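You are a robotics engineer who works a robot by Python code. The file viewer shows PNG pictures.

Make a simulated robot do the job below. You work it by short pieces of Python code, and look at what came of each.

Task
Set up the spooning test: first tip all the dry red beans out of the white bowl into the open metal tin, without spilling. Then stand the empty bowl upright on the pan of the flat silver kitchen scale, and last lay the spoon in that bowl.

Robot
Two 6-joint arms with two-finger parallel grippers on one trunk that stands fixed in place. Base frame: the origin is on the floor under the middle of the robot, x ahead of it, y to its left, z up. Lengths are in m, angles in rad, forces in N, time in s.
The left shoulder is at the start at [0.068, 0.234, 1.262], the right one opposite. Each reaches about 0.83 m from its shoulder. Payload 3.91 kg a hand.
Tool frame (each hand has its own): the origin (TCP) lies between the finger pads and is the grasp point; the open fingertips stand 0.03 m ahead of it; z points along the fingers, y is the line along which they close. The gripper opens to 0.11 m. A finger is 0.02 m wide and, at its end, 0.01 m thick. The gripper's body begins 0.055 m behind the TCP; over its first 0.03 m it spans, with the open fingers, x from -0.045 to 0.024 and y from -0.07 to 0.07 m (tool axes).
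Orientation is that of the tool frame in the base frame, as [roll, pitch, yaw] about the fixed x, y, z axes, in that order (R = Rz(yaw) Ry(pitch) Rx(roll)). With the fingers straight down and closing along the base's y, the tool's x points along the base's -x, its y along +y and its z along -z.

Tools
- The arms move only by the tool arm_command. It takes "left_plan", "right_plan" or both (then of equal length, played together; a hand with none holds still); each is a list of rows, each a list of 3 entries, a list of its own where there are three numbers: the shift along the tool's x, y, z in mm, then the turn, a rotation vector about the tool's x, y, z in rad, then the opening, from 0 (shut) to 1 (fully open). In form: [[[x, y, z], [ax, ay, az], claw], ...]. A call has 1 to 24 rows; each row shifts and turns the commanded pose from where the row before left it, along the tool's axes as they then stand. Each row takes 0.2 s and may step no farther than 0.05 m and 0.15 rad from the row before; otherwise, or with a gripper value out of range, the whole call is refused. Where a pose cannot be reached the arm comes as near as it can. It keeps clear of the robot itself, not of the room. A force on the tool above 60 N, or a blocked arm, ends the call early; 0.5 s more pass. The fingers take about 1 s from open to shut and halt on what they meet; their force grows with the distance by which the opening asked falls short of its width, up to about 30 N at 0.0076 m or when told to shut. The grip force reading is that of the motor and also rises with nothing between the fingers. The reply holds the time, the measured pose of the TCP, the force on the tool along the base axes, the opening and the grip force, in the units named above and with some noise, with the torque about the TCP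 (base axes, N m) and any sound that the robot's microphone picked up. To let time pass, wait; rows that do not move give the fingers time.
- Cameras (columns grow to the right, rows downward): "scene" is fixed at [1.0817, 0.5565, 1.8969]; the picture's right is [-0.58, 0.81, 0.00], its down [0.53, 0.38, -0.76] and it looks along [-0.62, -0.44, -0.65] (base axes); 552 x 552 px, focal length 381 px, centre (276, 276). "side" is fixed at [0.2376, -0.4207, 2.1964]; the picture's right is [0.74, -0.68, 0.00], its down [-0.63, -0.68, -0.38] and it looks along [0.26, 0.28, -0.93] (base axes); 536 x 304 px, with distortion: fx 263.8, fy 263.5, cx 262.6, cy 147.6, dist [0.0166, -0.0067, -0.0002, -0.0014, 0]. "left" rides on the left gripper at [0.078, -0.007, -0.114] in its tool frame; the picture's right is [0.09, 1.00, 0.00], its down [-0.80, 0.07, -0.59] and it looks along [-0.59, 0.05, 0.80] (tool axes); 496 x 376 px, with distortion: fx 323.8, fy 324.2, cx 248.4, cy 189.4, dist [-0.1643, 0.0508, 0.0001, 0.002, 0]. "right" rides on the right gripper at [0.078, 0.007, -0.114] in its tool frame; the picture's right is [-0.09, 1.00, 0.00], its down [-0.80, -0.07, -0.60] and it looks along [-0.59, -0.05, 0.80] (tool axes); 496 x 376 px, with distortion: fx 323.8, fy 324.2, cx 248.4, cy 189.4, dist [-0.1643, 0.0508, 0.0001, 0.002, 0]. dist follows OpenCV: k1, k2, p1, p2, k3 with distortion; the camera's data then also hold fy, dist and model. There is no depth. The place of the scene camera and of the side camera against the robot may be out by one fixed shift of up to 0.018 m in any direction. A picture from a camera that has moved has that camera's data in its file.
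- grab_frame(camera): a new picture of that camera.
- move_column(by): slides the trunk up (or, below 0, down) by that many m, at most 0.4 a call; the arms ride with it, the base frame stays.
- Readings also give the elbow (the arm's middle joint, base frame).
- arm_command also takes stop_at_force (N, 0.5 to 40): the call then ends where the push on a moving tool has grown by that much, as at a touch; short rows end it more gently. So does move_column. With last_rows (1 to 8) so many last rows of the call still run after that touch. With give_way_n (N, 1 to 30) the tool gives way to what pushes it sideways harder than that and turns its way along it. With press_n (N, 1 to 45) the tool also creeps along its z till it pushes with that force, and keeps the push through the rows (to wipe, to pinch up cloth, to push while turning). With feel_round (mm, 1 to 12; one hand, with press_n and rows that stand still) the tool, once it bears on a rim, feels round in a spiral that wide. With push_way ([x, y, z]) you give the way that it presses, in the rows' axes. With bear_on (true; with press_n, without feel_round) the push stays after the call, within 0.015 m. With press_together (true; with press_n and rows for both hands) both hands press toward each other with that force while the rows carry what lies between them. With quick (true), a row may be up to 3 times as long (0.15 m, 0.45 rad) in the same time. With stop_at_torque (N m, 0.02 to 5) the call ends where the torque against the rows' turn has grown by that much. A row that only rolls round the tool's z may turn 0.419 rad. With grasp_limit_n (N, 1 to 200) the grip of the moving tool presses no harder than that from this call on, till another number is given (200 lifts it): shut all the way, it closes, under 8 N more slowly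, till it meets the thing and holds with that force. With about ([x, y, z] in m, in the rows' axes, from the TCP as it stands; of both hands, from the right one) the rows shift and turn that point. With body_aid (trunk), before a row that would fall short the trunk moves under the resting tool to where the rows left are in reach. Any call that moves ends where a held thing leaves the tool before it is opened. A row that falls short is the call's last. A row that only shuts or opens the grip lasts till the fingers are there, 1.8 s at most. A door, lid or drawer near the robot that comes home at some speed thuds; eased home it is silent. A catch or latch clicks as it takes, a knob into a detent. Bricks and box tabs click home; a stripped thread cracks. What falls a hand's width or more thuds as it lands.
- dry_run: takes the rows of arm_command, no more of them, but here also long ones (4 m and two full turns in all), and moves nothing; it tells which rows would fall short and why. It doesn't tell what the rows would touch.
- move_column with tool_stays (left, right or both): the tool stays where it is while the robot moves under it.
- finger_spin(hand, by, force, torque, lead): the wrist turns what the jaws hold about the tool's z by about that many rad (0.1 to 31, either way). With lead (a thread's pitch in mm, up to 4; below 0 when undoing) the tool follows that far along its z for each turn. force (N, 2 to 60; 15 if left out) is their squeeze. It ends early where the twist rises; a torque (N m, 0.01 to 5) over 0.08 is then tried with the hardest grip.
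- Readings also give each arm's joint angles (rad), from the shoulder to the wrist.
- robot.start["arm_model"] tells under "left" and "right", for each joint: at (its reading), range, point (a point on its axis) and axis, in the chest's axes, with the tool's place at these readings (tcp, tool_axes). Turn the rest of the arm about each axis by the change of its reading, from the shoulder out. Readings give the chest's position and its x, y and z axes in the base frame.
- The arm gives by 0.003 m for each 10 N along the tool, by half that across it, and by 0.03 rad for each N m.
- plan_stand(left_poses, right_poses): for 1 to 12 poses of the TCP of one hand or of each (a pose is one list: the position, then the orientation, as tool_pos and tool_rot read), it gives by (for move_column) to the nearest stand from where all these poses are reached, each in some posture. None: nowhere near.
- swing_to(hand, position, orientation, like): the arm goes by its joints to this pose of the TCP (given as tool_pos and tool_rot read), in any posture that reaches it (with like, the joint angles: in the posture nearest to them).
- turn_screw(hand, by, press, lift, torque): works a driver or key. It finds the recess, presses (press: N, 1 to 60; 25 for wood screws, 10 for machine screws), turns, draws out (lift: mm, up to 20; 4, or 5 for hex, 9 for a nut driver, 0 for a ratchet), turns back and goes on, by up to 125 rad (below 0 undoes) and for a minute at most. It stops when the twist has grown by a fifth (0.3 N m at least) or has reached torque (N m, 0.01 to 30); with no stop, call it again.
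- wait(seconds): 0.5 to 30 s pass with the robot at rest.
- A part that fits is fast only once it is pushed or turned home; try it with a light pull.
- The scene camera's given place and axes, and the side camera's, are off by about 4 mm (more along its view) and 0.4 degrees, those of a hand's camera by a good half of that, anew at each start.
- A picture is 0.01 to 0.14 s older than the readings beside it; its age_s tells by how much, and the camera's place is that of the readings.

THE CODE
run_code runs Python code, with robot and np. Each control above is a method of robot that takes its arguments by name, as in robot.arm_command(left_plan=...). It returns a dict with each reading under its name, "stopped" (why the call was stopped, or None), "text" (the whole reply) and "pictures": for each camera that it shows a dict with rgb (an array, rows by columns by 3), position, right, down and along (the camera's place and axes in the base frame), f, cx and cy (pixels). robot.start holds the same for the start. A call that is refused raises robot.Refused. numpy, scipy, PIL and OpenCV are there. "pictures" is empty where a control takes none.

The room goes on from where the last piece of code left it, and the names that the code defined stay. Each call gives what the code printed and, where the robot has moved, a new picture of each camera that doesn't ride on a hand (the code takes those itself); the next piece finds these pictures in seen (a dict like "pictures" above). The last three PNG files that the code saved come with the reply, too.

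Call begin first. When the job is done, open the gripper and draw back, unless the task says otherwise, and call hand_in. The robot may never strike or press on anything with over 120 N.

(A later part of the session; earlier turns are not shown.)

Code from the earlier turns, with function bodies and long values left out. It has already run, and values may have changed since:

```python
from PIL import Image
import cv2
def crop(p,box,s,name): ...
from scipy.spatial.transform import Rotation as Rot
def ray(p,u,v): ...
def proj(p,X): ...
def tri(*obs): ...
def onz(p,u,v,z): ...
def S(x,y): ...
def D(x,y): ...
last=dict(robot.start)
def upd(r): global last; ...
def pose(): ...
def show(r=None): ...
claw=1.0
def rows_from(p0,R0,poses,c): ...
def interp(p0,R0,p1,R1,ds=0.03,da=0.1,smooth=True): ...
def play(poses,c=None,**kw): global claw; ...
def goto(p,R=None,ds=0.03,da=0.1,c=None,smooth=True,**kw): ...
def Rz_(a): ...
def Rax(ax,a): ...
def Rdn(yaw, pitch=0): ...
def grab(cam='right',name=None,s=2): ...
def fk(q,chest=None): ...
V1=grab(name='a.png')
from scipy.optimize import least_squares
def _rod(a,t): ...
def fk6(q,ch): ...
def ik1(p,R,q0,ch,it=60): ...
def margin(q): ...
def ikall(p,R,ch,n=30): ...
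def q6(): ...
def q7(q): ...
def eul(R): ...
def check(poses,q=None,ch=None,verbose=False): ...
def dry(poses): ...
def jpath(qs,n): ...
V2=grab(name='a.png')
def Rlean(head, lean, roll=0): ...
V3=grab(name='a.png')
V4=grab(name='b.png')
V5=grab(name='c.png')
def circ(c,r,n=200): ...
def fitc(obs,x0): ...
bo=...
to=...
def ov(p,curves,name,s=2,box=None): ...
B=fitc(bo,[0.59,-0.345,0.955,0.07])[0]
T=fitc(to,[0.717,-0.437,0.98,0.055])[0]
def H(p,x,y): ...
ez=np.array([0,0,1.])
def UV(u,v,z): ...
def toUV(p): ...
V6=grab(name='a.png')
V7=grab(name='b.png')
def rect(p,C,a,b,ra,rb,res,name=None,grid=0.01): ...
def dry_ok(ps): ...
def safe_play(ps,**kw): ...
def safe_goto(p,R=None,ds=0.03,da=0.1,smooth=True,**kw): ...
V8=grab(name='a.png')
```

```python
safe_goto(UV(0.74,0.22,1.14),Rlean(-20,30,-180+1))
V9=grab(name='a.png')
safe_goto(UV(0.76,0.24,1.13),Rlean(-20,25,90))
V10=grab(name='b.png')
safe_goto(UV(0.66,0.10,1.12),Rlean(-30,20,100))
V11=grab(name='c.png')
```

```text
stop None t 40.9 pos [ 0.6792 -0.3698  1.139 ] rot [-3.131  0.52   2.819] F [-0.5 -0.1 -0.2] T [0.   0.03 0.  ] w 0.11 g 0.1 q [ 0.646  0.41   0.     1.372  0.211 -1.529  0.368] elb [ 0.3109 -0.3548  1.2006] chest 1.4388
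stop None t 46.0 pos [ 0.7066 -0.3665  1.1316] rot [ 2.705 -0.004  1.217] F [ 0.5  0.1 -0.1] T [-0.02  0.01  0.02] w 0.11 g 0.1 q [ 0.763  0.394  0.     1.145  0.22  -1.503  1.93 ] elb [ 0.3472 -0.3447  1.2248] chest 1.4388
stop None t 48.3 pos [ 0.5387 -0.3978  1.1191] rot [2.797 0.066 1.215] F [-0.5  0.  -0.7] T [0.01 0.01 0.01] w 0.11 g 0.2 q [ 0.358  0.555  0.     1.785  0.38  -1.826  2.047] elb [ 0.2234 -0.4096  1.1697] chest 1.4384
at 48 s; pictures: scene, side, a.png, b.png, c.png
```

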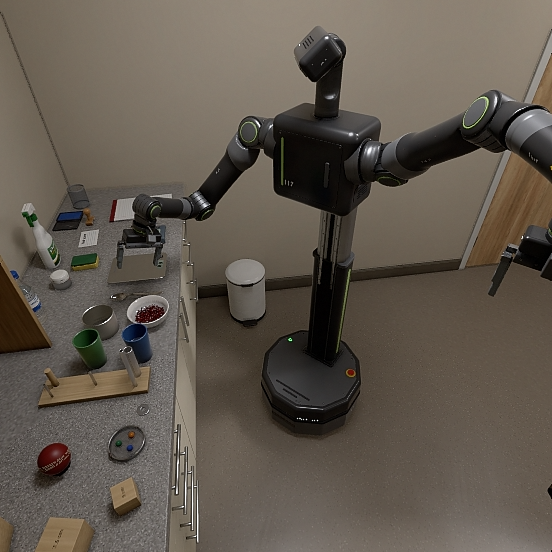

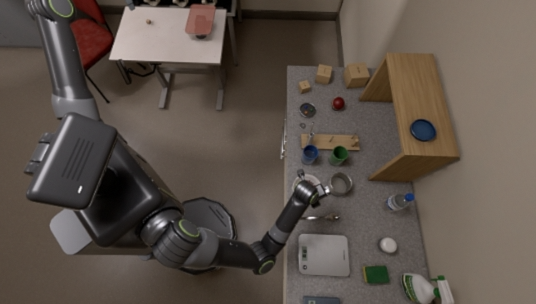

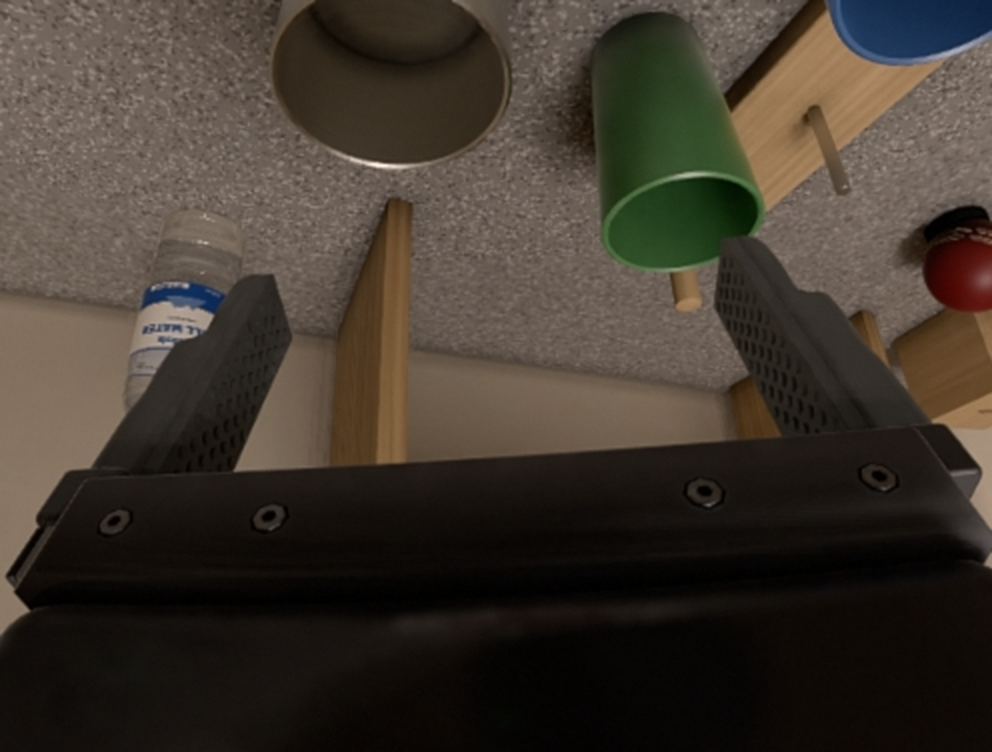

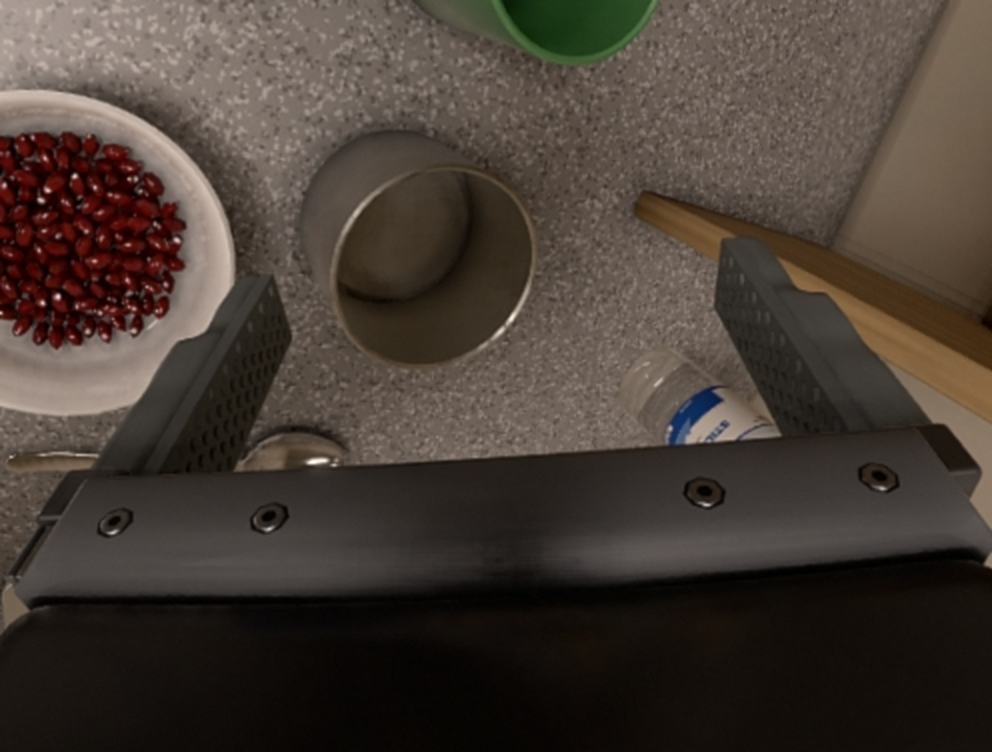

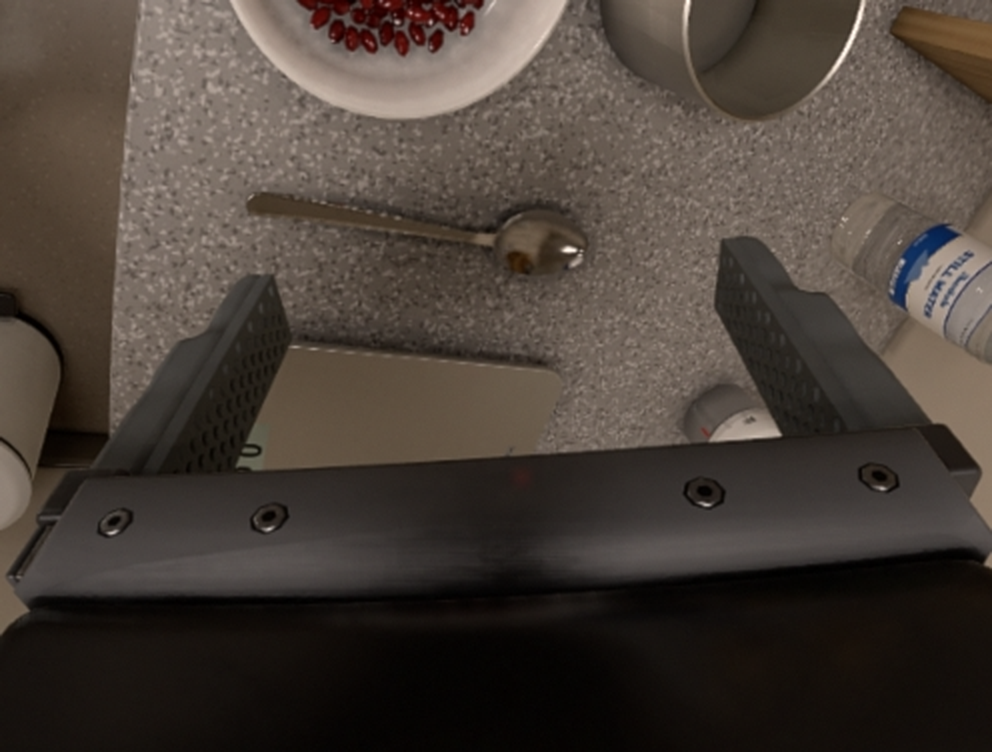

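```python
from scipy.spatial import cKDTree
def corr(p,c):
    A=np.stack([p['right'],p['down'],p['along']],1)
    A2=A@Rot.from_rotvec(c[3:]).as_matrix()
    q=dict(p);q['position']=p['position']+A@c[:3];q['right'],q['down'],q['along']=A2.T
    return q
obs={'bowl':bo+[(V8,[(664,295),(820,150),(700,198),(950,183),(690,372),(745,424),(960,417)]),(V10,[(235,265),(30,90),(130,114),(200,175),(65,414),(0,405)]),(V11,[(400,119),(230,0),(567,0),(300,87),(500,85)]),(V6,[(595,45),(612,390),(577,200)])],
 'tin':to+[(V8,[(401,140),(583,185),(472,51),(510,265),(425,218),(550,95),(425,70),(565,237)]),(V9,[(271,70),(512,80),(392,168),(310,138),(475,140)]),(V10,[(331,280),(538,248),(447,166),(420,367),(365,200),(505,330),(352,338),(510,187)]),(V11,[(683,40),(752,121),(866,5),(830,77)])],
 'green':[(V8,[(326,355),(421,405),(350,323),(400,435),(350,405),(400,357)]),(V9,[(601,232),(765,208),(700,172),(670,271),(630,192)]),(V3,[(122,75),(289,40),(190,139),(260,103)]),(V2,[(334,140),(434,128),(388,92),(380,176)]),(V10,[(575,66),(492,0),(657,0)])],
 'blue':[(V3,[(70,287),(144,375),(65,475),(0,335)]),(V2,[(300,254),(345,295),(310,345)]),(V9,[(900,66),(829,0),(992,35)]),(V4,[(30,132),(137,10),(100,95)]),(V5,[(35,42),(130,0)])]}
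names=list(obs)
x0=np.r_[np.zeros(6),0.593,-0.34,0.962,0.07, 0.72,-0.43,0.988,0.05, 0.815,-0.33,1.025,0.036, 0.715,-0.235,1.025,0.036]
def seg_d(pts,cur):
    d,i=cKDTree(cur).query(pts);t=cur[(i+1)%len(cur)]-cur[i-1];t/=np.linalg.norm(t,axis=1)[:,None]
    e=pts-cur[i];return t[:,0]*e[:,1]-t[:,1]*e[:,0]
def res(x):
    out=[x[:3]/0.002*0.5,x[3:6]/0.004*0.5]
    for k,n in enumerate(names):
        c=x[6+4*k:10+4*k]
        for p,pts in obs[n]:
            out.append(seg_d(np.array(pts)/2-.25,proj(corr(p,x[:6]),circ(c[:3],c[3],720))))
    return np.concatenate(out)
s=least_squares(res,x0,loss='soft_l1',x_scale=0.001,diff_step=None)
print(s.x[:6],np.std(s.fun),np.abs(s.fun).max())
CC=s.x[:6];B,T,G,BL=s.x[6:].reshape(4,4)
for n,c in zip(names,[B,T,G,BL]):print(n,c,toUV(c))
cs=[circ(c[:3],c[3],60) for c in [B,T,G,BL]]
ov(corr(V10,CC),cs,'a.png');ov(corr(V6,CC),cs,'b.png');ov(corr(V3,CC),cs,'c.png')
def Hc(p,x,y):return (corr(p,CC),x/2-.25,y/2-.25)
print('shelf corner',tri(Hc(V10,635,213),Hc(V9,388,199),Hc(V11,891,36),Hc(V8,347,33)))
print('spoon end',tri(Hc(V11,248,204),Hc(V4,728,426),Hc(V10,6,463),Hc(V1,451,237)))
print('spoon tip',tri(Hc(V11,588,248),Hc(V4,836,45),Hc(V5,822,95),Hc(V10,347,456)))
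print('spoon neck',tri(Hc(V11,492,241),Hc(V4,809,165),Hc(V5,821,187)))
```

```text
[-0.0009 -0.0001 -0.     -0.0002  0.0044 -0.    ] 0.8420945683733185 4.1072339084559255
bowl [ 0.5923 -0.3396  0.9589  0.07  ] [0.6589 0.1787 0.9589]
tin [ 0.7214 -0.4293  0.9841  0.0496] [0.8137 0.2066 0.9841]
green [ 0.815  -0.3319  1.0239  0.0369] [0.811  0.3416 1.0239]
blue [ 0.7153 -0.2326  1.0241  0.0369] [0.6703 0.3413 1.0241]
shelf corner (array([ 0.8569, -0.516 ,  0.9128]), [0.0016, 0.001, 0.0019, 0.0011])
spoon end (array([ 0.4747, -0.4122,  0.9121]), [0.0012, 0.0009, 0.0015, 0.0034])
spoon tip (array([ 0.6189, -0.5332,  0.923 ]), [0.0007, 0.0013, 0.0025, 0.0013])
spoon neck (array([ 0.5705, -0.4951,  0.9223]), [0.0009, 0.0002, 0.0011])
at 48 s; pictures: a.png, b.png, c.png
```

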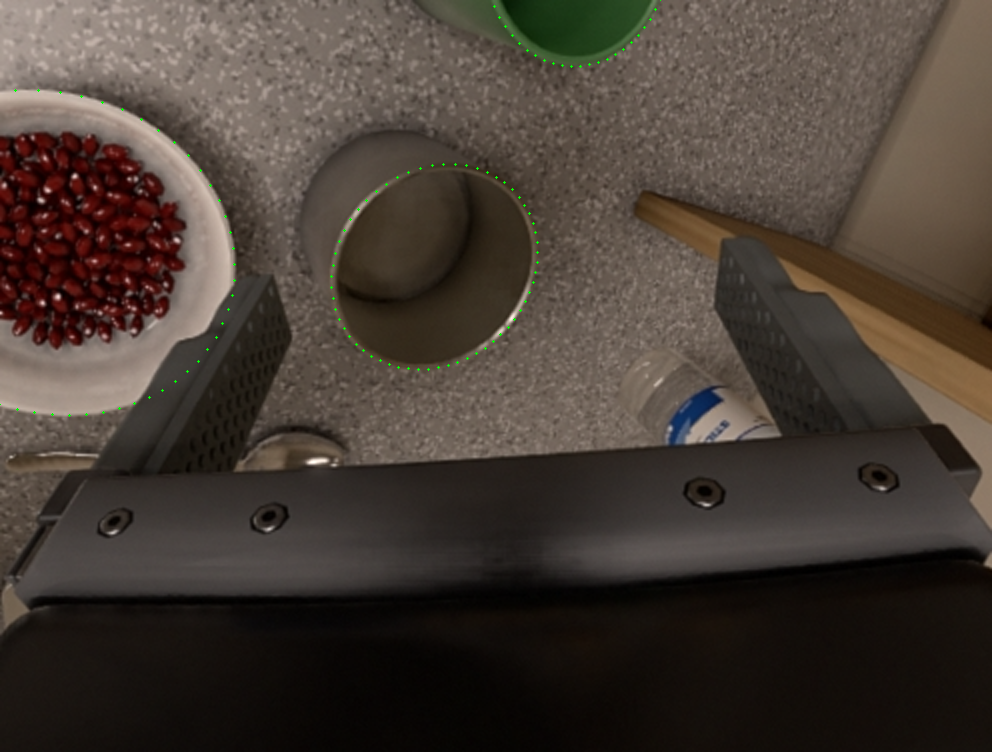

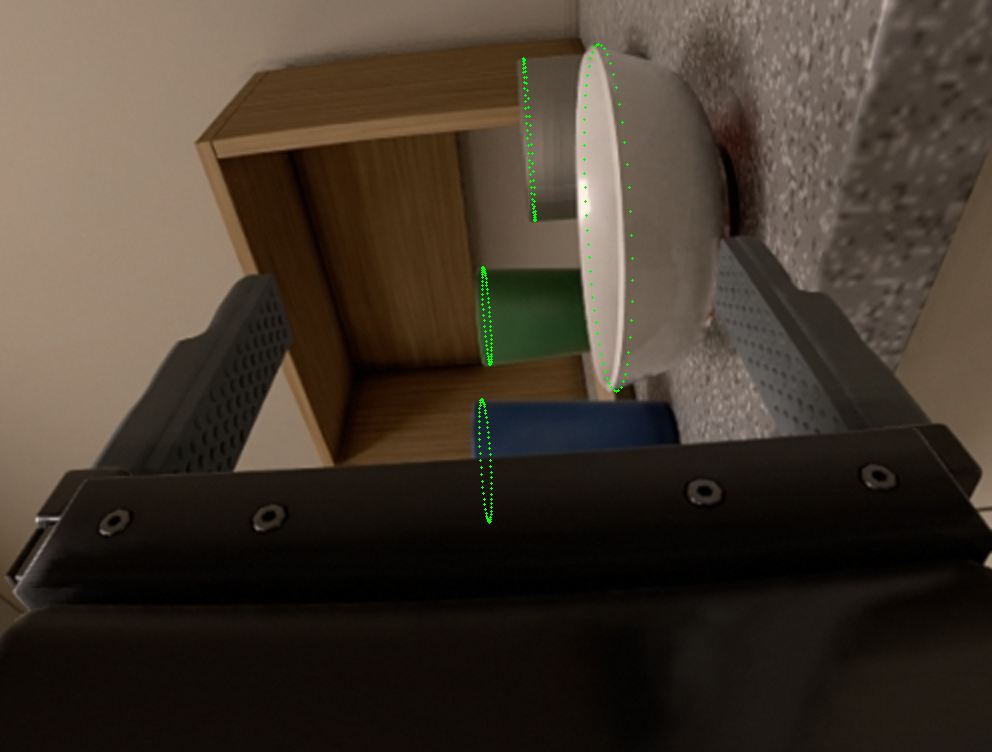

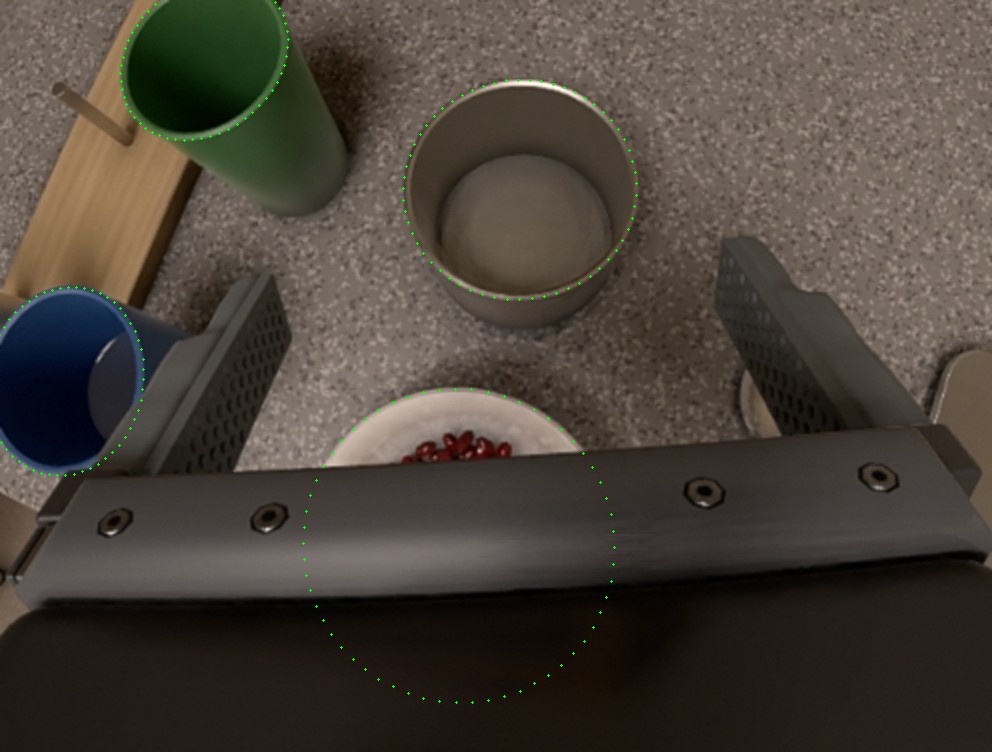

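```python
ZC=0.911;B[2]=0.960;T[2]=0.987;G[2]=BL[2]=1.027
prof=np.array([(70,0),(70,-2),(67,-12),(64.5,-22),(60,-32),(50,-40),(40,-45),(31,-48),(31,-50),(0,-50)])/1000
def dens(pr,st=0.002):
    o=[]
    for a,b in zip(pr[:-1],pr[1:]):
        n=max(1,int(np.linalg.norm(b-a)/st));o+=[a+(b-a)*i/n for i in range(n)]
    return np.array(o)
pd=dens(prof)
BP=np.concatenate([circ([0,0,z],r,max(8,int(2*np.pi*r/0.002))) for r,z in pd]);BT=cKDTree(BP)
def hd(a):return np.array([np.cos(np.radians(a)),np.sin(np.radians(a)),0])
def bowl_clear(c,R,C):
    pts=np.concatenate([circ(C[:3],C[3],180),circ(C[:3],C[3]-0.002,180)])
    return BT.query((pts-c)@R)[0].min()
WA=14
def grasp_in_bowl(az,lam=0,depth=0.024):
    # camera on the side az-90 (left when grasping the near rim)
    er=hd(az);z=-(ez*np.cos(np.radians(WA))+er*np.sin(np.radians(WA)));x=hd(az-90);y=np.cross(z,x)
    R=np.stack([x,y,z],1)@Rax([0,1,0],lam)
    tip=er*0.0682+z*depth
    return tip-R[:,2]*0.03,R
def bowl_pose(h,th,back,clr=0.004,clrc=0.012):
    # bowl frame: x toward lip
    R=Rz_(h)@Rax([0,1,0],th);lip=T[:3]-hd(h)*back+ez*0.07
    c=lip-R@np.array([0.069,0,0])
    for _ in range(200):
        m=min(bowl_clear(c,R,T)-clr,bowl_clear(c,R,G)-clrc,bowl_clear(c,R,BL)-clrc)
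        if m<0.0002:break
        c=c-ez*m*0.9
    return c,R
for h in [-90,-105,-120,-135]:
    print(h,[round(((bowl_pose(h,th,0.005)[0]+Rz_(h)@Rax([0,1,0],th)@[0.069,0,0])[2]-T[2])*1000) for th in range(20,130,10)])
    bps=[bowl_pose(h,th,0.005) for th in range(20,131,10)]
    for psi in [90,105,120,135]:
      for lam in [0]:
        gp,gR=grasp_in_bowl(-psi,lam)
        ps=[(c+R@gp,R@gR) for c,R in bps]
        for chh in [1.438,1.37]:
            q=np.array([0.76,0.39,1.1,0.2,-1.5,1.9]);ms=[];ws=[]
            for p,R in ps:
                q,ok=ik1(p,R,q,chh);ms.append(q if ok else q*np.nan)
            ms=np.array(ms)
            print('  psi',psi,'ch',chh,'min',ms.min(0).round(2),'max',ms.max(0).round(2),'wristz',round(ps[-1][0][2]-0.19*ps[-1][1][2,2],3))
```

```text
-90 [62, 50, 38, 24, 8, 2, -5, -12, -12, -11, -10]
  psi 90 ch 1.438 min [nan nan nan nan nan nan] max [nan nan nan nan nan nan] wristz 0.909
  psi 90 ch 1.37 min [nan nan nan nan nan nan] max [nan nan nan nan nan nan] wristz 0.909
  psi 105 ch 1.438 min [nan nan nan nan nan nan] max [nan nan nan nan nan nan] wristz 0.932
  psi 105 ch 1.37 min [nan nan nan nan nan nan] max [nan nan nan nan nan nan] wristz 0.932
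  psi 120 ch 1.438 min [nan nan nan nan nan nan] max [nan nan nan nan nan nan] wristz 0.953
  psi 120 ch 1.37 min [nan nan nan nan nan nan] max [nan nan nan nan nan nan] wristz 0.953
  psi 135 ch 1.438 min [nan nan nan nan nan nan] max [nan nan nan nan nan nan] wristz 0.972
  psi 135 ch 1.37 min [nan nan nan nan nan nan] max [nan nan nan nan nan nan] wristz 0.972
-105 [70, 58, 44, 29, 10, 2, -5, -12, -12, -11, -10]
  psi 90 ch 1.438 min [nan nan nan nan nan nan] max [nan nan nan nan nan nan] wristz 0.909
  psi 90 ch 1.37 min [nan nan nan nan nan nan] max [nan nan nan nan nan nan] wristz 0.909
  psi 105 ch 1.438 min [nan nan nan nan nan nan] max [nan nan nan nan nan nan] wristz 0.932
  psi 105 ch 1.37 min [nan nan nan nan nan nan] max [nan nan nan nan nan nan] wristz 0.932
  psi 120 ch 1.438 min [nan nan nan nan nan nan] max [nan nan nan nan nan nan] wristz 0.953
  psi 120 ch 1.37 min [nan nan nan nan nan nan] max [nan nan nan nan nan nan] wristz 0.953
  psi 135 ch 1.438 min [nan nan nan nan nan nan] max [nan nan nan nan nan nan] wristz 0.972
  psi 135 ch 1.37 min [nan nan nan nan nan nan] max [nan nan nan nan nan nan] wristz 0.972
-120 [70, 60, 46, 30, 10, 2, -5, -12, -12, -11, -10]
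  psi 90 ch 1.438 min [nan nan nan nan nan nan] max [nan nan nan nan nan nan] wristz 0.909
  psi 90 ch 1.37 min [nan nan nan nan nan nan] max [nan nan nan nan nan nan] wristz 0.909
  psi 105 ch 1.438 min [nan nan nan nan nan nan] max [nan nan nan nan nan nan] wristz 0.932
  psi 105 ch 1.37 min [nan nan nan nan nan nan] max [nan nan nan nan nan nan] wristz 0.932
  psi 120 ch 1.438 min [nan nan nan nan nan nan] max [nan nan nan nan nan nan] wristz 0.953
  psi 120 ch 1.37 min [nan nan nan nan nan nan] max [nan nan nan nan nan nan] wristz 0.953
  psi 135 ch 1.438 min [nan nan nan nan nan nan] max [nan nan nan nan nan nan] wristz 0.972
  psi 135 ch 1.37 min [nan nan nan nan nan nan] max [nan nan nan nan nan nan] wristz 0.972
-135 [70, 58, 43, 26, 8, 2, -5, -12, -12, -11, -10]
  psi 90 ch 1.438 min [nan nan nan nan nan nan] max [nan nan nan nan nan nan] wristz 0.909
  psi 90 ch 1.37 min [nan nan nan nan nan nan] max [nan nan nan nan nan nan] wristz 0.909
  psi 105 ch 1.438 min [nan nan nan nan nan nan] max [nan nan nan nan nan nan] wristz 0.932
  psi 105 ch 1.37 min [nan nan nan nan nan nan] max [nan nan nan nan nan nan] wristz 0.932
  psi 120 ch 1.438 min [nan nan nan nan nan nan] max [nan nan nan nan nan nan] wristz 0.953
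  psi 120 ch 1.37 min [nan nan nan nan nan nan] max [nan nan nan nan nan nan] wristz 0.953
  psi 135 ch 1.438 min [nan nan nan nan nan nan] max [nan nan nan nan nan nan] wristz 0.972
  psi 135 ch 1.37 min [nan nan nan nan nan nan] max [nan nan nan nan nan nan] wristz 0.972
at 48 s; pictures: none, as the robot has not moved
```

```python
ths=list(range(0,131,10))
BPS={h:[bowl_pose(h,th,0.005) for th in ths] for h in [-90,-105,-120,-135]}
def scan(h,psi,lam,chh):
    gp,gR=grasp_in_bowl(-psi,lam)
    ps=[(c+R@gp,R@gR) for c,R in BPS[h]]
    q=np.array([0.76,0.39,1.1,0.2,-1.5,1.9]);out=[];qs=[]
    for p,R in ps:
        q2,ok=ik1(p,R,q,chh)
        if ok:q=q2
        out.append(margin(q2) if ok else -1);qs.append(q2)
    return np.array(out),np.array(qs),ps
for h in BPS:
  for psi in [90,105,120,135]:
    for chh in [1.34,1.28,1.22]:
        o,qs,ps=scan(h,psi,0,chh)
        print(h,psi,chh,' '.join('%5.2f'%x for x in o))
```

```text
-90 90 1.34  0.20  0.23  0.29  0.35  0.39  0.39  0.35 -1.00 -1.00 -1.00 -1.00 -1.00 -1.00 -1.00
-90 90 1.28  0.08  0.12  0.18  0.25  0.31  0.33  0.32  0.24 -1.00 -1.00 -1.00 -1.00 -1.00 -1.00
-90 90 1.22 -0.03  0.01  0.09  0.16  0.23  0.27  0.28  0.24 -1.00 -1.00 -1.00 -1.00 -1.00 -1.00
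-90 105 1.34  0.17  0.19  0.24  0.30  0.35  0.38  0.36 -1.00 -1.00 -1.00 -1.00 -1.00 -1.00 -1.00
-90 105 1.28  0.04  0.07  0.13  0.20  0.27  0.31  0.31  0.26 -1.00 -1.00 -1.00 -1.00 -1.00 -1.00
-90 105 1.22 -0.07 -0.04  0.03  0.11  0.19  0.24  0.27  0.24  0.17 -1.00 -1.00 -1.00 -1.00 -1.00
-90 120 1.34  0.15  0.15  0.19  0.25  0.30  0.34  0.34  0.11 -1.00 -1.00 -1.00 -1.00 -1.00 -1.00
-90 120 1.28  0.02  0.03  0.08  0.15  0.21  0.26  0.28  0.25 -1.00 -1.00 -1.00 -1.00 -1.00 -1.00
-90 120 1.22 -0.09 -0.08 -0.02  0.06  0.13  0.19  0.22  0.21  0.14 -1.00 -1.00 -1.00 -1.00 -1.00
-90 135 1.34  0.15  0.13  0.15  0.20  0.25  0.29  0.30 -1.00 -1.00 -1.00 -1.00 -1.00 -1.00 -1.00
-90 135 1.28  0.02  0.01  0.04  0.10  0.16  0.21  0.23  0.20 -1.00 -1.00 -1.00 -1.00 -1.00 -1.00
-90 135 1.22 -0.10 -0.10 -0.06  0.01  0.07  0.13  0.17  0.16 -1.00 -1.00 -1.00 -1.00 -1.00 -1.00
-105 90 1.34  0.22  0.27  0.33  0.43  0.53  0.61  0.65  0.62  0.44 -1.00 -1.00 -1.00 -1.00 -1.00
-105 90 1.28  0.09  0.14  0.22  0.33  0.45  0.55  0.61  0.62  0.58  0.48 -1.00 -1.00 -1.00 -1.00
-105 90 1.22 -0.02  0.04  0.12  0.24  0.36  0.48  0.57  0.61  0.61  0.57  0.49  0.36 -1.00 -1.00
-105 105 1.34  0.21  0.23  0.28  0.37  0.48  0.57  0.63  0.62  0.56 -1.00 -1.00 -1.00 -1.00 -1.00
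-105 105 1.28  0.08  0.11  0.17  0.27  0.38  0.49  0.58  0.61  0.59  0.51  0.29 -1.00 -1.00 -1.00
-105 105 1.22 -0.03  0.00  0.07  0.17  0.30  0.42  0.52  0.58  0.60  0.57  0.50  0.39 -1.00 -1.00
-105 120 1.34  0.21  0.21  0.24  0.32  0.41  0.50  0.57  0.58  0.54 -1.00 -1.00 -1.00 -1.00 -1.00
-105 120 1.28  0.08  0.09  0.13  0.21  0.32  0.42  0.51  0.55  0.55  0.48  0.24 -1.00 -1.00 -1.00
-105 120 1.22 -0.03 -0.01  0.03  0.12  0.23  0.34  0.45  0.51  0.54  0.52  0.45  0.32 -1.00 -1.00
-105 135 1.34  0.24  0.22  0.23  0.27  0.28  0.33  0.44  0.52  0.48 -1.00 -1.00 -1.00 -1.00 -1.00
-105 135 1.28  0.11  0.10  0.11  0.18  0.21  0.24  0.32  0.42  0.47  0.40 -1.00 -1.00 -1.00 -1.00
-105 135 1.22  0.00 -0.00  0.02  0.09  0.16  0.17  0.23  0.30  0.40  0.43  0.34 -1.00 -1.00 -1.00
-120 90 1.34  0.27  0.31  0.38  0.50  0.65  0.79  0.91  0.97  0.87  0.62  0.43 -1.00 -1.00 -1.00
-120 90 1.28  0.14  0.19  0.27  0.39  0.55  0.71  0.86  0.95  0.91  0.65  0.43  0.25  0.11 -1.00
-120 90 1.22  0.03  0.08  0.16  0.29  0.45  0.63  0.76  0.88  0.94  0.68  0.45  0.24  0.07 -0.07
-120 105 1.34  0.28  0.29  0.34  0.44  0.51  0.56  0.69  0.84  0.96  0.71  0.49  0.33 -1.00 -1.00
-120 105 1.28  0.15  0.17  0.23  0.33  0.43  0.46  0.55  0.68  0.85  0.74  0.50  0.30  0.15  0.03
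-120 105 1.22  0.04  0.07  0.13  0.23  0.37  0.38  0.44  0.54  0.69  0.77  0.52  0.30  0.11 -0.04
-120 120 1.34  0.33  0.31  0.30  0.27  0.26  0.29  0.39  0.52  0.69  0.79  0.56  0.39 -1.00 -1.00
-120 120 1.28  0.19  0.18  0.21  0.22  0.19  0.20  0.27  0.37  0.52  0.71  0.57  0.37  0.20  0.09
-120 120 1.22  0.09  0.09  0.11  0.19  0.14  0.13  0.17  0.25  0.37  0.54  0.59  0.36  0.17  0.01
-120 135 1.34  0.11  0.11  0.08  0.05  0.04  0.06  0.14  0.25  0.41  0.59  0.64  0.35 -1.00 -1.00
-120 135 1.28  0.13  0.10  0.06  0.01 -0.02 -0.02  0.03  0.12  0.25  0.42  0.58  0.43  0.27 -1.00
-120 135 1.22  0.15  0.11  0.05 -0.01 -0.06 -0.08 -0.05  0.01  0.11  0.26  0.42  0.43  0.24  0.08
-135 90 1.34  0.36  0.38  0.44  0.53  0.52  0.57  0.68  0.87  1.00  0.67  0.36  0.14 -0.02 -1.00
-135 90 1.28  0.22  0.25  0.31  0.44  0.45  0.46  0.53  0.67  0.91  0.81  0.44  0.16 -0.03 -0.17
-135 90 1.22  0.12  0.15  0.21  0.33  0.39  0.38  0.42  0.50  0.68  0.95  0.55  0.20 -0.04 -0.21
-135 105 1.34  0.39  0.36  0.32  0.28  0.26  0.27  0.35  0.49  0.73  0.83  0.48  0.21  0.02 -0.10
-135 105 1.28  0.29  0.27  0.30  0.24  0.20  0.19  0.23  0.32  0.50  0.81  0.57  0.25  0.01 -0.14
-135 105 1.22  0.18  0.17  0.20  0.21  0.15  0.12  0.13  0.18  0.31  0.56  0.69  0.30  0.01 -0.18
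-135 120 1.34 -1.00  0.12  0.09  0.05  0.02  0.02  0.07  0.17  0.37  0.67  0.58  0.29  0.08 -0.06
-135 120 1.28 -1.00  0.12  0.07  0.02 -0.03 -0.05 -0.04  0.03  0.17  0.43  0.68  0.33  0.08 -0.10
-135 120 1.22 -1.00  0.13  0.07 -0.00 -0.07 -0.11 -0.12 -0.09  0.01  0.22  0.52  0.39  0.08 -0.13
-135 135 1.34 -1.00 -1.00 -0.12 -0.16 -0.19 -0.19 -0.16 -0.08  0.09  0.34  0.62  0.36  0.14 -0.00
-135 135 1.28 -1.00 -1.00 -0.13 -0.18 -0.23 -0.26 -0.25 -0.21 -0.09  0.13  0.41  0.40  0.14 -0.05
-135 135 1.22 -1.00 -1.00 -0.12 -0.19 -0.26 -0.31 -0.33 -0.31 -0.23 -0.05  0.21  0.46  0.15 -0.08
at 48 s; pictures: none, as the robot has not moved
```

```python
for psi,lam,chh in [(105,0,1.29),(105,10,1.29),(105,-10,1.29),(100,-15,1.29),(100,15,1.29)]:
    o,qs,ps=scan(-120,psi,lam,chh)
    print(psi,lam,chh,o.round(2))
    for i in [0,4,8,11,12,13]:
        f=fk6(qs[i],chh);print('   ',ths[i],qs[i].round(2),'tcp',toUV(f[0]).round(3),'elb',toUV(f[2][2]).round(3),'wr',toUV(f[2][4]).round(3))
for lam in [0,10,-10]:
    gp,gR=grasp_in_bowl(135,lam)
    for chh in [1.438,1.38]:
        print(lam,chh,ikall(B[:3]+gp,gR,chh,20))
```

```text
105 0 1.29 [ 0.17  0.19  0.24  0.35  0.45  0.48  0.57  0.7   0.88  0.73  0.5   0.31
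  0.15 -1.  ]
    0 [ 1.02  0.32  0.99  0.12 -1.84  2.36] tcp [0.725 0.278 1.063] elb [0.497 0.077 1.143] wr [0.679 0.278 1.247]
    40 [ 0.79  0.6   1.27  0.95 -1.52  2.56] tcp [0.731 0.255 1.094] elb [ 0.528 -0.043  1.115] wr [0.717 0.138 1.243]
    80 [ 0.5   0.74  1.14  1.87 -1.04  2.13] tcp [0.745 0.203 1.069] elb [ 0.507 -0.14   1.08 ] wr [0.749 0.018 1.113]
    110 [ 0.49  0.68  0.78  2.56 -1.23  1.63] tcp [0.757 0.16  1.055] elb [ 0.496 -0.129  1.066] wr [ 0.76  -0.023  1.004]
    120 [ 0.55  0.64  0.57  2.71 -1.4   1.53] tcp [0.76  0.147 1.049] elb [ 0.5   -0.106  1.068] wr [ 0.76  -0.024  0.967]
    130 [ 0.72  0.59  0.14  2.8  -1.7   1.45] tcp [0.761 0.135 1.043] elb [ 0.518 -0.057  1.096] wr [ 0.756 -0.02   0.934]
105 10 1.29 [ 0.23  0.29  0.38  0.46  0.48  0.55  0.7   0.87  0.78  0.52  0.31  0.14
  0.01 -1.  ]
    0 [ 0.92  0.38  1.14  0.3  -1.78  2.39] tcp [0.725 0.273 1.062] elb [0.503 0.045 1.122] wr [0.68  0.24  1.244]
    40 [ 0.69  0.64  1.32  1.1  -1.34  2.52] tcp [0.731 0.251 1.09 ] elb [ 0.522 -0.074  1.099] wr [0.715 0.11  1.216]
    80 [ 0.46  0.7   1.11  2.08 -0.96  1.93] tcp [0.744 0.202 1.064] elb [ 0.495 -0.142  1.066] wr [0.741 0.013 1.076]
    110 [ 0.5   0.62  0.7   2.72 -1.27  1.5 ] tcp [0.755 0.162 1.051] elb [ 0.489 -0.113  1.056] wr [ 0.747 -0.01   0.97 ]
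    120 [ 0.58  0.58  0.45  2.85 -1.48  1.43] tcp [0.758 0.15  1.045] elb [ 0.496 -0.083  1.064] wr [ 0.746 -0.006  0.937]
    130 [ 0.74  0.53  0.05  2.95 -1.77  1.41] tcp [0.753 0.138 1.043] elb [ 0.512 -0.036  1.092] wr [0.735 0.003 0.91 ]
105 -10 1.29 [0.16 0.14 0.15 0.22 0.33 0.45 0.5  0.59 0.73 0.88 0.69 0.48 0.31 0.2 ]
    0 [ 1.12  0.27  0.77 -0.04 -1.85  2.36] tcp [0.725 0.283 1.062] elb [0.491 0.107 1.172] wr [0.68  0.316 1.244]
    40 [ 0.89  0.55  1.18  0.79 -1.68  2.55] tcp [0.731 0.259 1.097] elb [ 0.531 -0.01   1.133] wr [0.719 0.17  1.264]
    80 [ 0.57  0.75  1.15  1.67 -1.16  2.28] tcp [0.746 0.205 1.074] elb [ 0.519 -0.129  1.095] wr [0.756 0.03  1.148]
    110 [ 0.5   0.73  0.83  2.38 -1.23  1.77] tcp [0.758 0.159 1.06 ] elb [ 0.506 -0.139  1.079] wr [ 0.772 -0.029  1.039]
    120 [ 0.54  0.7   0.64  2.55 -1.37  1.64] tcp [0.762 0.145 1.054] elb [ 0.507 -0.122  1.078] wr [ 0.774 -0.037  1.001]
    130 [ 0.66  0.65  0.3   2.66 -1.61  1.52] tcp [0.765 0.133 1.046] elb [ 0.519 -0.083  1.094] wr [ 0.774 -0.037  0.962]
100 -15 1.29 [0.15 0.12 0.12 0.18 0.28 0.41 0.56 0.63 0.75 0.87 0.78 0.55 0.37 0.24]
    0 [ 1.13  0.25  0.73 -0.11 -1.86  2.27] tcp [0.725 0.28  1.062] elb [0.488 0.113 1.175] wr [0.676 0.325 1.24 ]
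    40 [ 0.9   0.53  1.18  0.72 -1.73  2.47] tcp [0.731 0.257 1.094] elb [ 0.53  -0.002  1.135] wr [0.715 0.179 1.266]
    80 [ 0.58  0.75  1.17  1.59 -1.19  2.25] tcp [0.745 0.204 1.071] elb [ 0.52  -0.127  1.097] wr [0.754 0.035 1.157]
    110 [ 0.49  0.74  0.88  2.31 -1.2   1.74] tcp [0.757 0.16  1.057] elb [ 0.506 -0.144  1.08 ] wr [ 0.771 -0.029  1.049]
    120 [ 0.52  0.71  0.7   2.49 -1.32  1.6 ] tcp [0.76  0.147 1.051] elb [ 0.506 -0.13   1.077] wr [ 0.773 -0.038  1.011]
    130 [ 0.6   0.67  0.44  2.63 -1.51  1.49] tcp [0.763 0.135 1.043] elb [ 0.513 -0.101  1.084] wr [ 0.774 -0.04   0.972]
100 15 1.29 [ 0.28  0.36  0.47  0.58  0.63  0.74  0.93  0.89  0.62  0.39  0.21  0.06
 -1.   -1.  ]
    0 [ 0.87  0.43  1.21  0.44 -1.73  2.31] tcp [0.726 0.264 1.062] elb [0.508 0.02  1.113] wr [0.686 0.211 1.24 ]
    40 [ 0.64  0.67  1.32  1.23 -1.23  2.37] tcp [0.731 0.245 1.084] elb [ 0.518 -0.093  1.091] wr [0.719 0.09  1.194]
    80 [ 0.46  0.67  1.03  2.24 -0.98  1.68] tcp [0.743 0.201 1.055] elb [ 0.489 -0.136  1.058] wr [0.74  0.011 1.046]
    110 [ 0.55  0.57  0.54  2.8  -1.39  1.32] tcp [0.753 0.165 1.043] elb [ 0.49  -0.088  1.057] wr [0.742 0.003 0.944]
    120 [ 0.71  0.53  0.15  2.9  -1.68  1.27] tcp [0.754 0.154 1.039] elb [ 0.507 -0.041  1.085] wr [0.738 0.011 0.915]
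    130 [ 0.6   0.49  0.35  3.08 -1.65  1.33] tcp [0.74  0.142 1.045] elb [ 0.484 -0.056  1.054] wr [0.717 0.023 0.899]
0 1.438 [array([ 0.3326,  0.1297,  1.4261, -0.0444, -1.5888,  2.4022])]
0 1.38 [array([ 0.3655,  0.1545,  1.579 , -0.0198, -1.7743,  2.398 ])]
10 1.438 [array([ 0.2545,  0.1894,  1.5113,  0.1335, -1.4687,  2.3843])]
10 1.38 [array([ 0.2883,  0.2235,  1.6638,  0.1674, -1.6526,  2.4142])]
-10 1.438 [array([ 0.4162,  0.0796,  1.299 , -0.2057, -1.6778,  2.4226])]
-10 1.38 [array([ 0.4428,  0.0965,  1.4587, -0.1954, -1.8602,  2.3859])]
at 48 s; pictures: none, as the robot has not moved
```

```python
LAM=-10
gp,gR=grasp_in_bowl(135,LAM,0.022)
GP=B[:3]+gp;print(GP,toUV(GP))
safe_goto(GP-gR[:,2]*0.09,gR,c=0.5)
safe_goto(GP-gR[:,2]*0.04,gR,c=0.24,ds=0.015)
r=upd(robot.wait(seconds=2));show();F0=np.array(r['right_ft_force']);T0=np.array(r['right_wrist_torque'])
V12=grab(name='a.png');ov(corr(V12,CC),[circ(B[:3],B[3],120)],'b.png')
```

```text
[ 0.5464 -0.2864  0.9673] [0.5889 0.1839 0.9673]
stop None t 50.3 pos [ 0.5433 -0.2589  1.055 ] rot [2.893 0.173 0.74 ] F [ 1.  -1.1  0.1] T [ 0.01 -0.02  0.02] w 0.0546 g 0.0 q [ 0.466  0.038  0.     1.557 -0.26  -1.977  2.367] elb [ 0.2614 -0.235   1.1334] chest 1.4382
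stop None t 51.9 pos [ 0.5444 -0.2743  1.0068] rot [2.891 0.165 0.742] F [0.2 0.3 0.9] T [ 0.    0.01 -0.02] w 0.026 g 0.1 q [ 0.424  0.065  0.     1.445 -0.223 -1.819  2.398] elb [ 0.2473 -0.2464  1.1265] chest 1.4382
stop None t 53.9 pos [ 0.544  -0.2745  1.0064] rot [2.891 0.165 0.742] F [-0.1  0.7  0. ] T [-0.02 -0.01  0.02] w 0.026 g 0.2 q [ 0.422  0.065  0.     1.445 -0.223 -1.819  2.398] elb [ 0.2459 -0.2487  1.1272] chest 1.4382
at 54 s; pictures: scene, side, a.png, b.png
```

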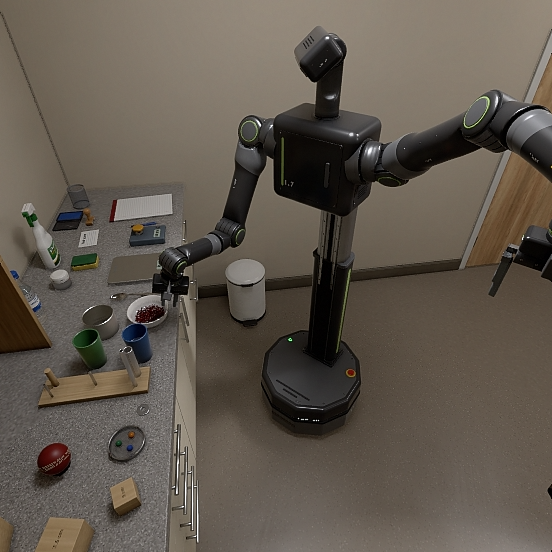

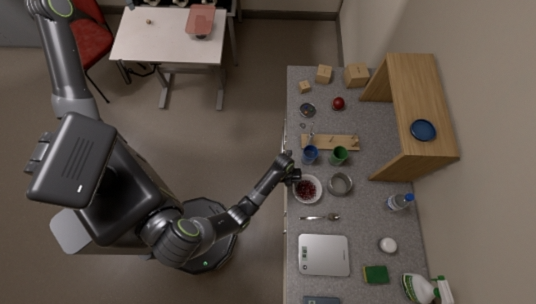

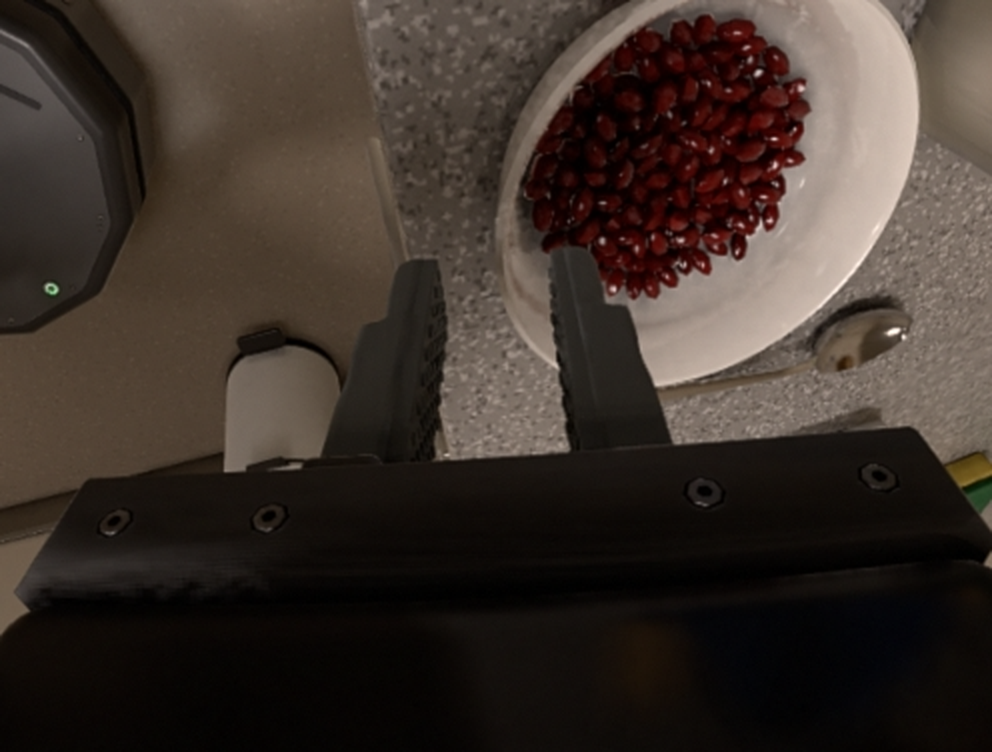

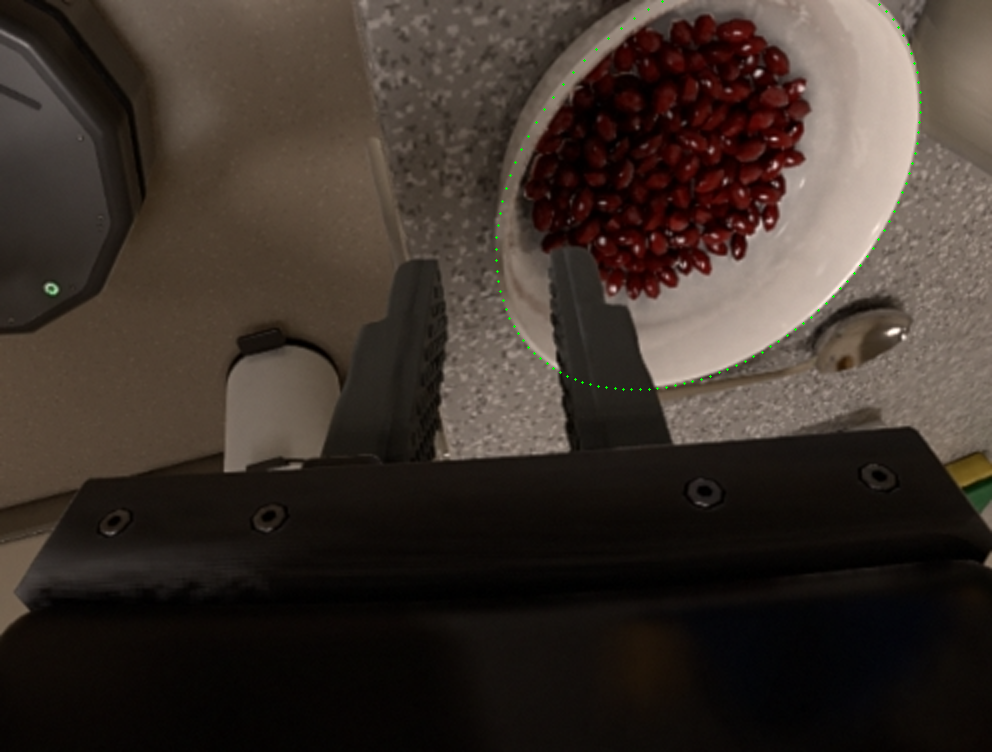

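```python
safe_goto(GP,gR,ds=0.01,stop_at_force=5)
V13=grab(name='a.png')
def grip(vals,**kw):
    global claw
    claw=vals[-1]
    r=upd(robot.arm_command(right_plan=[[[0,0,0],[0,0,0],v] for v in vals],**kw));show();return r
if not last['stopped']:
    grip([0.17,0.12,0.12]);grip([0.07,0.07,0.07]);grip([0,0,0,0,0])
V14=grab(name='b.png');ov(corr(V14,CC),[circ(B[:3],B[3],120)],'c.png')
```

```text
stop None t 56.5 pos [ 0.5471 -0.2859  0.9671] rot [2.899 0.166 0.743] F [ 0.3 -0.2  0.5] T [ 0.02 -0.01 -0.04] w 0.026 g 0.0 q [ 0.414  0.086  0.     1.319 -0.192 -1.689  2.421] elb [ 0.2426 -0.2558  1.1267] chest 1.4382
stop None t 57.9 pos [ 0.5473 -0.2857  0.9671] rot [2.898 0.168 0.743] F [ 0.5 -0.2 -0.4] T [ 0.   -0.04  0.02] w 0.0133 g 0.1 q [ 0.415  0.084  0.     1.318 -0.195 -1.691  2.421] elb [ 0.2426 -0.2558  1.1267] chest 1.4382
stop None t 58.9 pos [ 0.5474 -0.2855  0.9671] rot [2.9   0.169 0.742] F [ 0.9 -0.7 -0.2] T [-0.01 -0.01  0.06] w 0.008 g 0.4 q [ 0.415  0.082  0.     1.318 -0.197 -1.691  2.419] elb [ 0.2464 -0.2515  1.1293] chest 1.4381
stop None t 60.5 pos [ 0.548  -0.2846  0.9694] rot [2.881 0.167 0.745] F [0.9 0.7 3.3] T [-0.35 -0.3   0.11] w 0.0058 g 30.5 q [ 0.414  0.079  0.     1.325 -0.213 -1.684  2.417] elb [ 0.2444 -0.2527  1.1259] chest 1.4382
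at 61 s; pictures: scene, side, a.png, b.png, c.png
```

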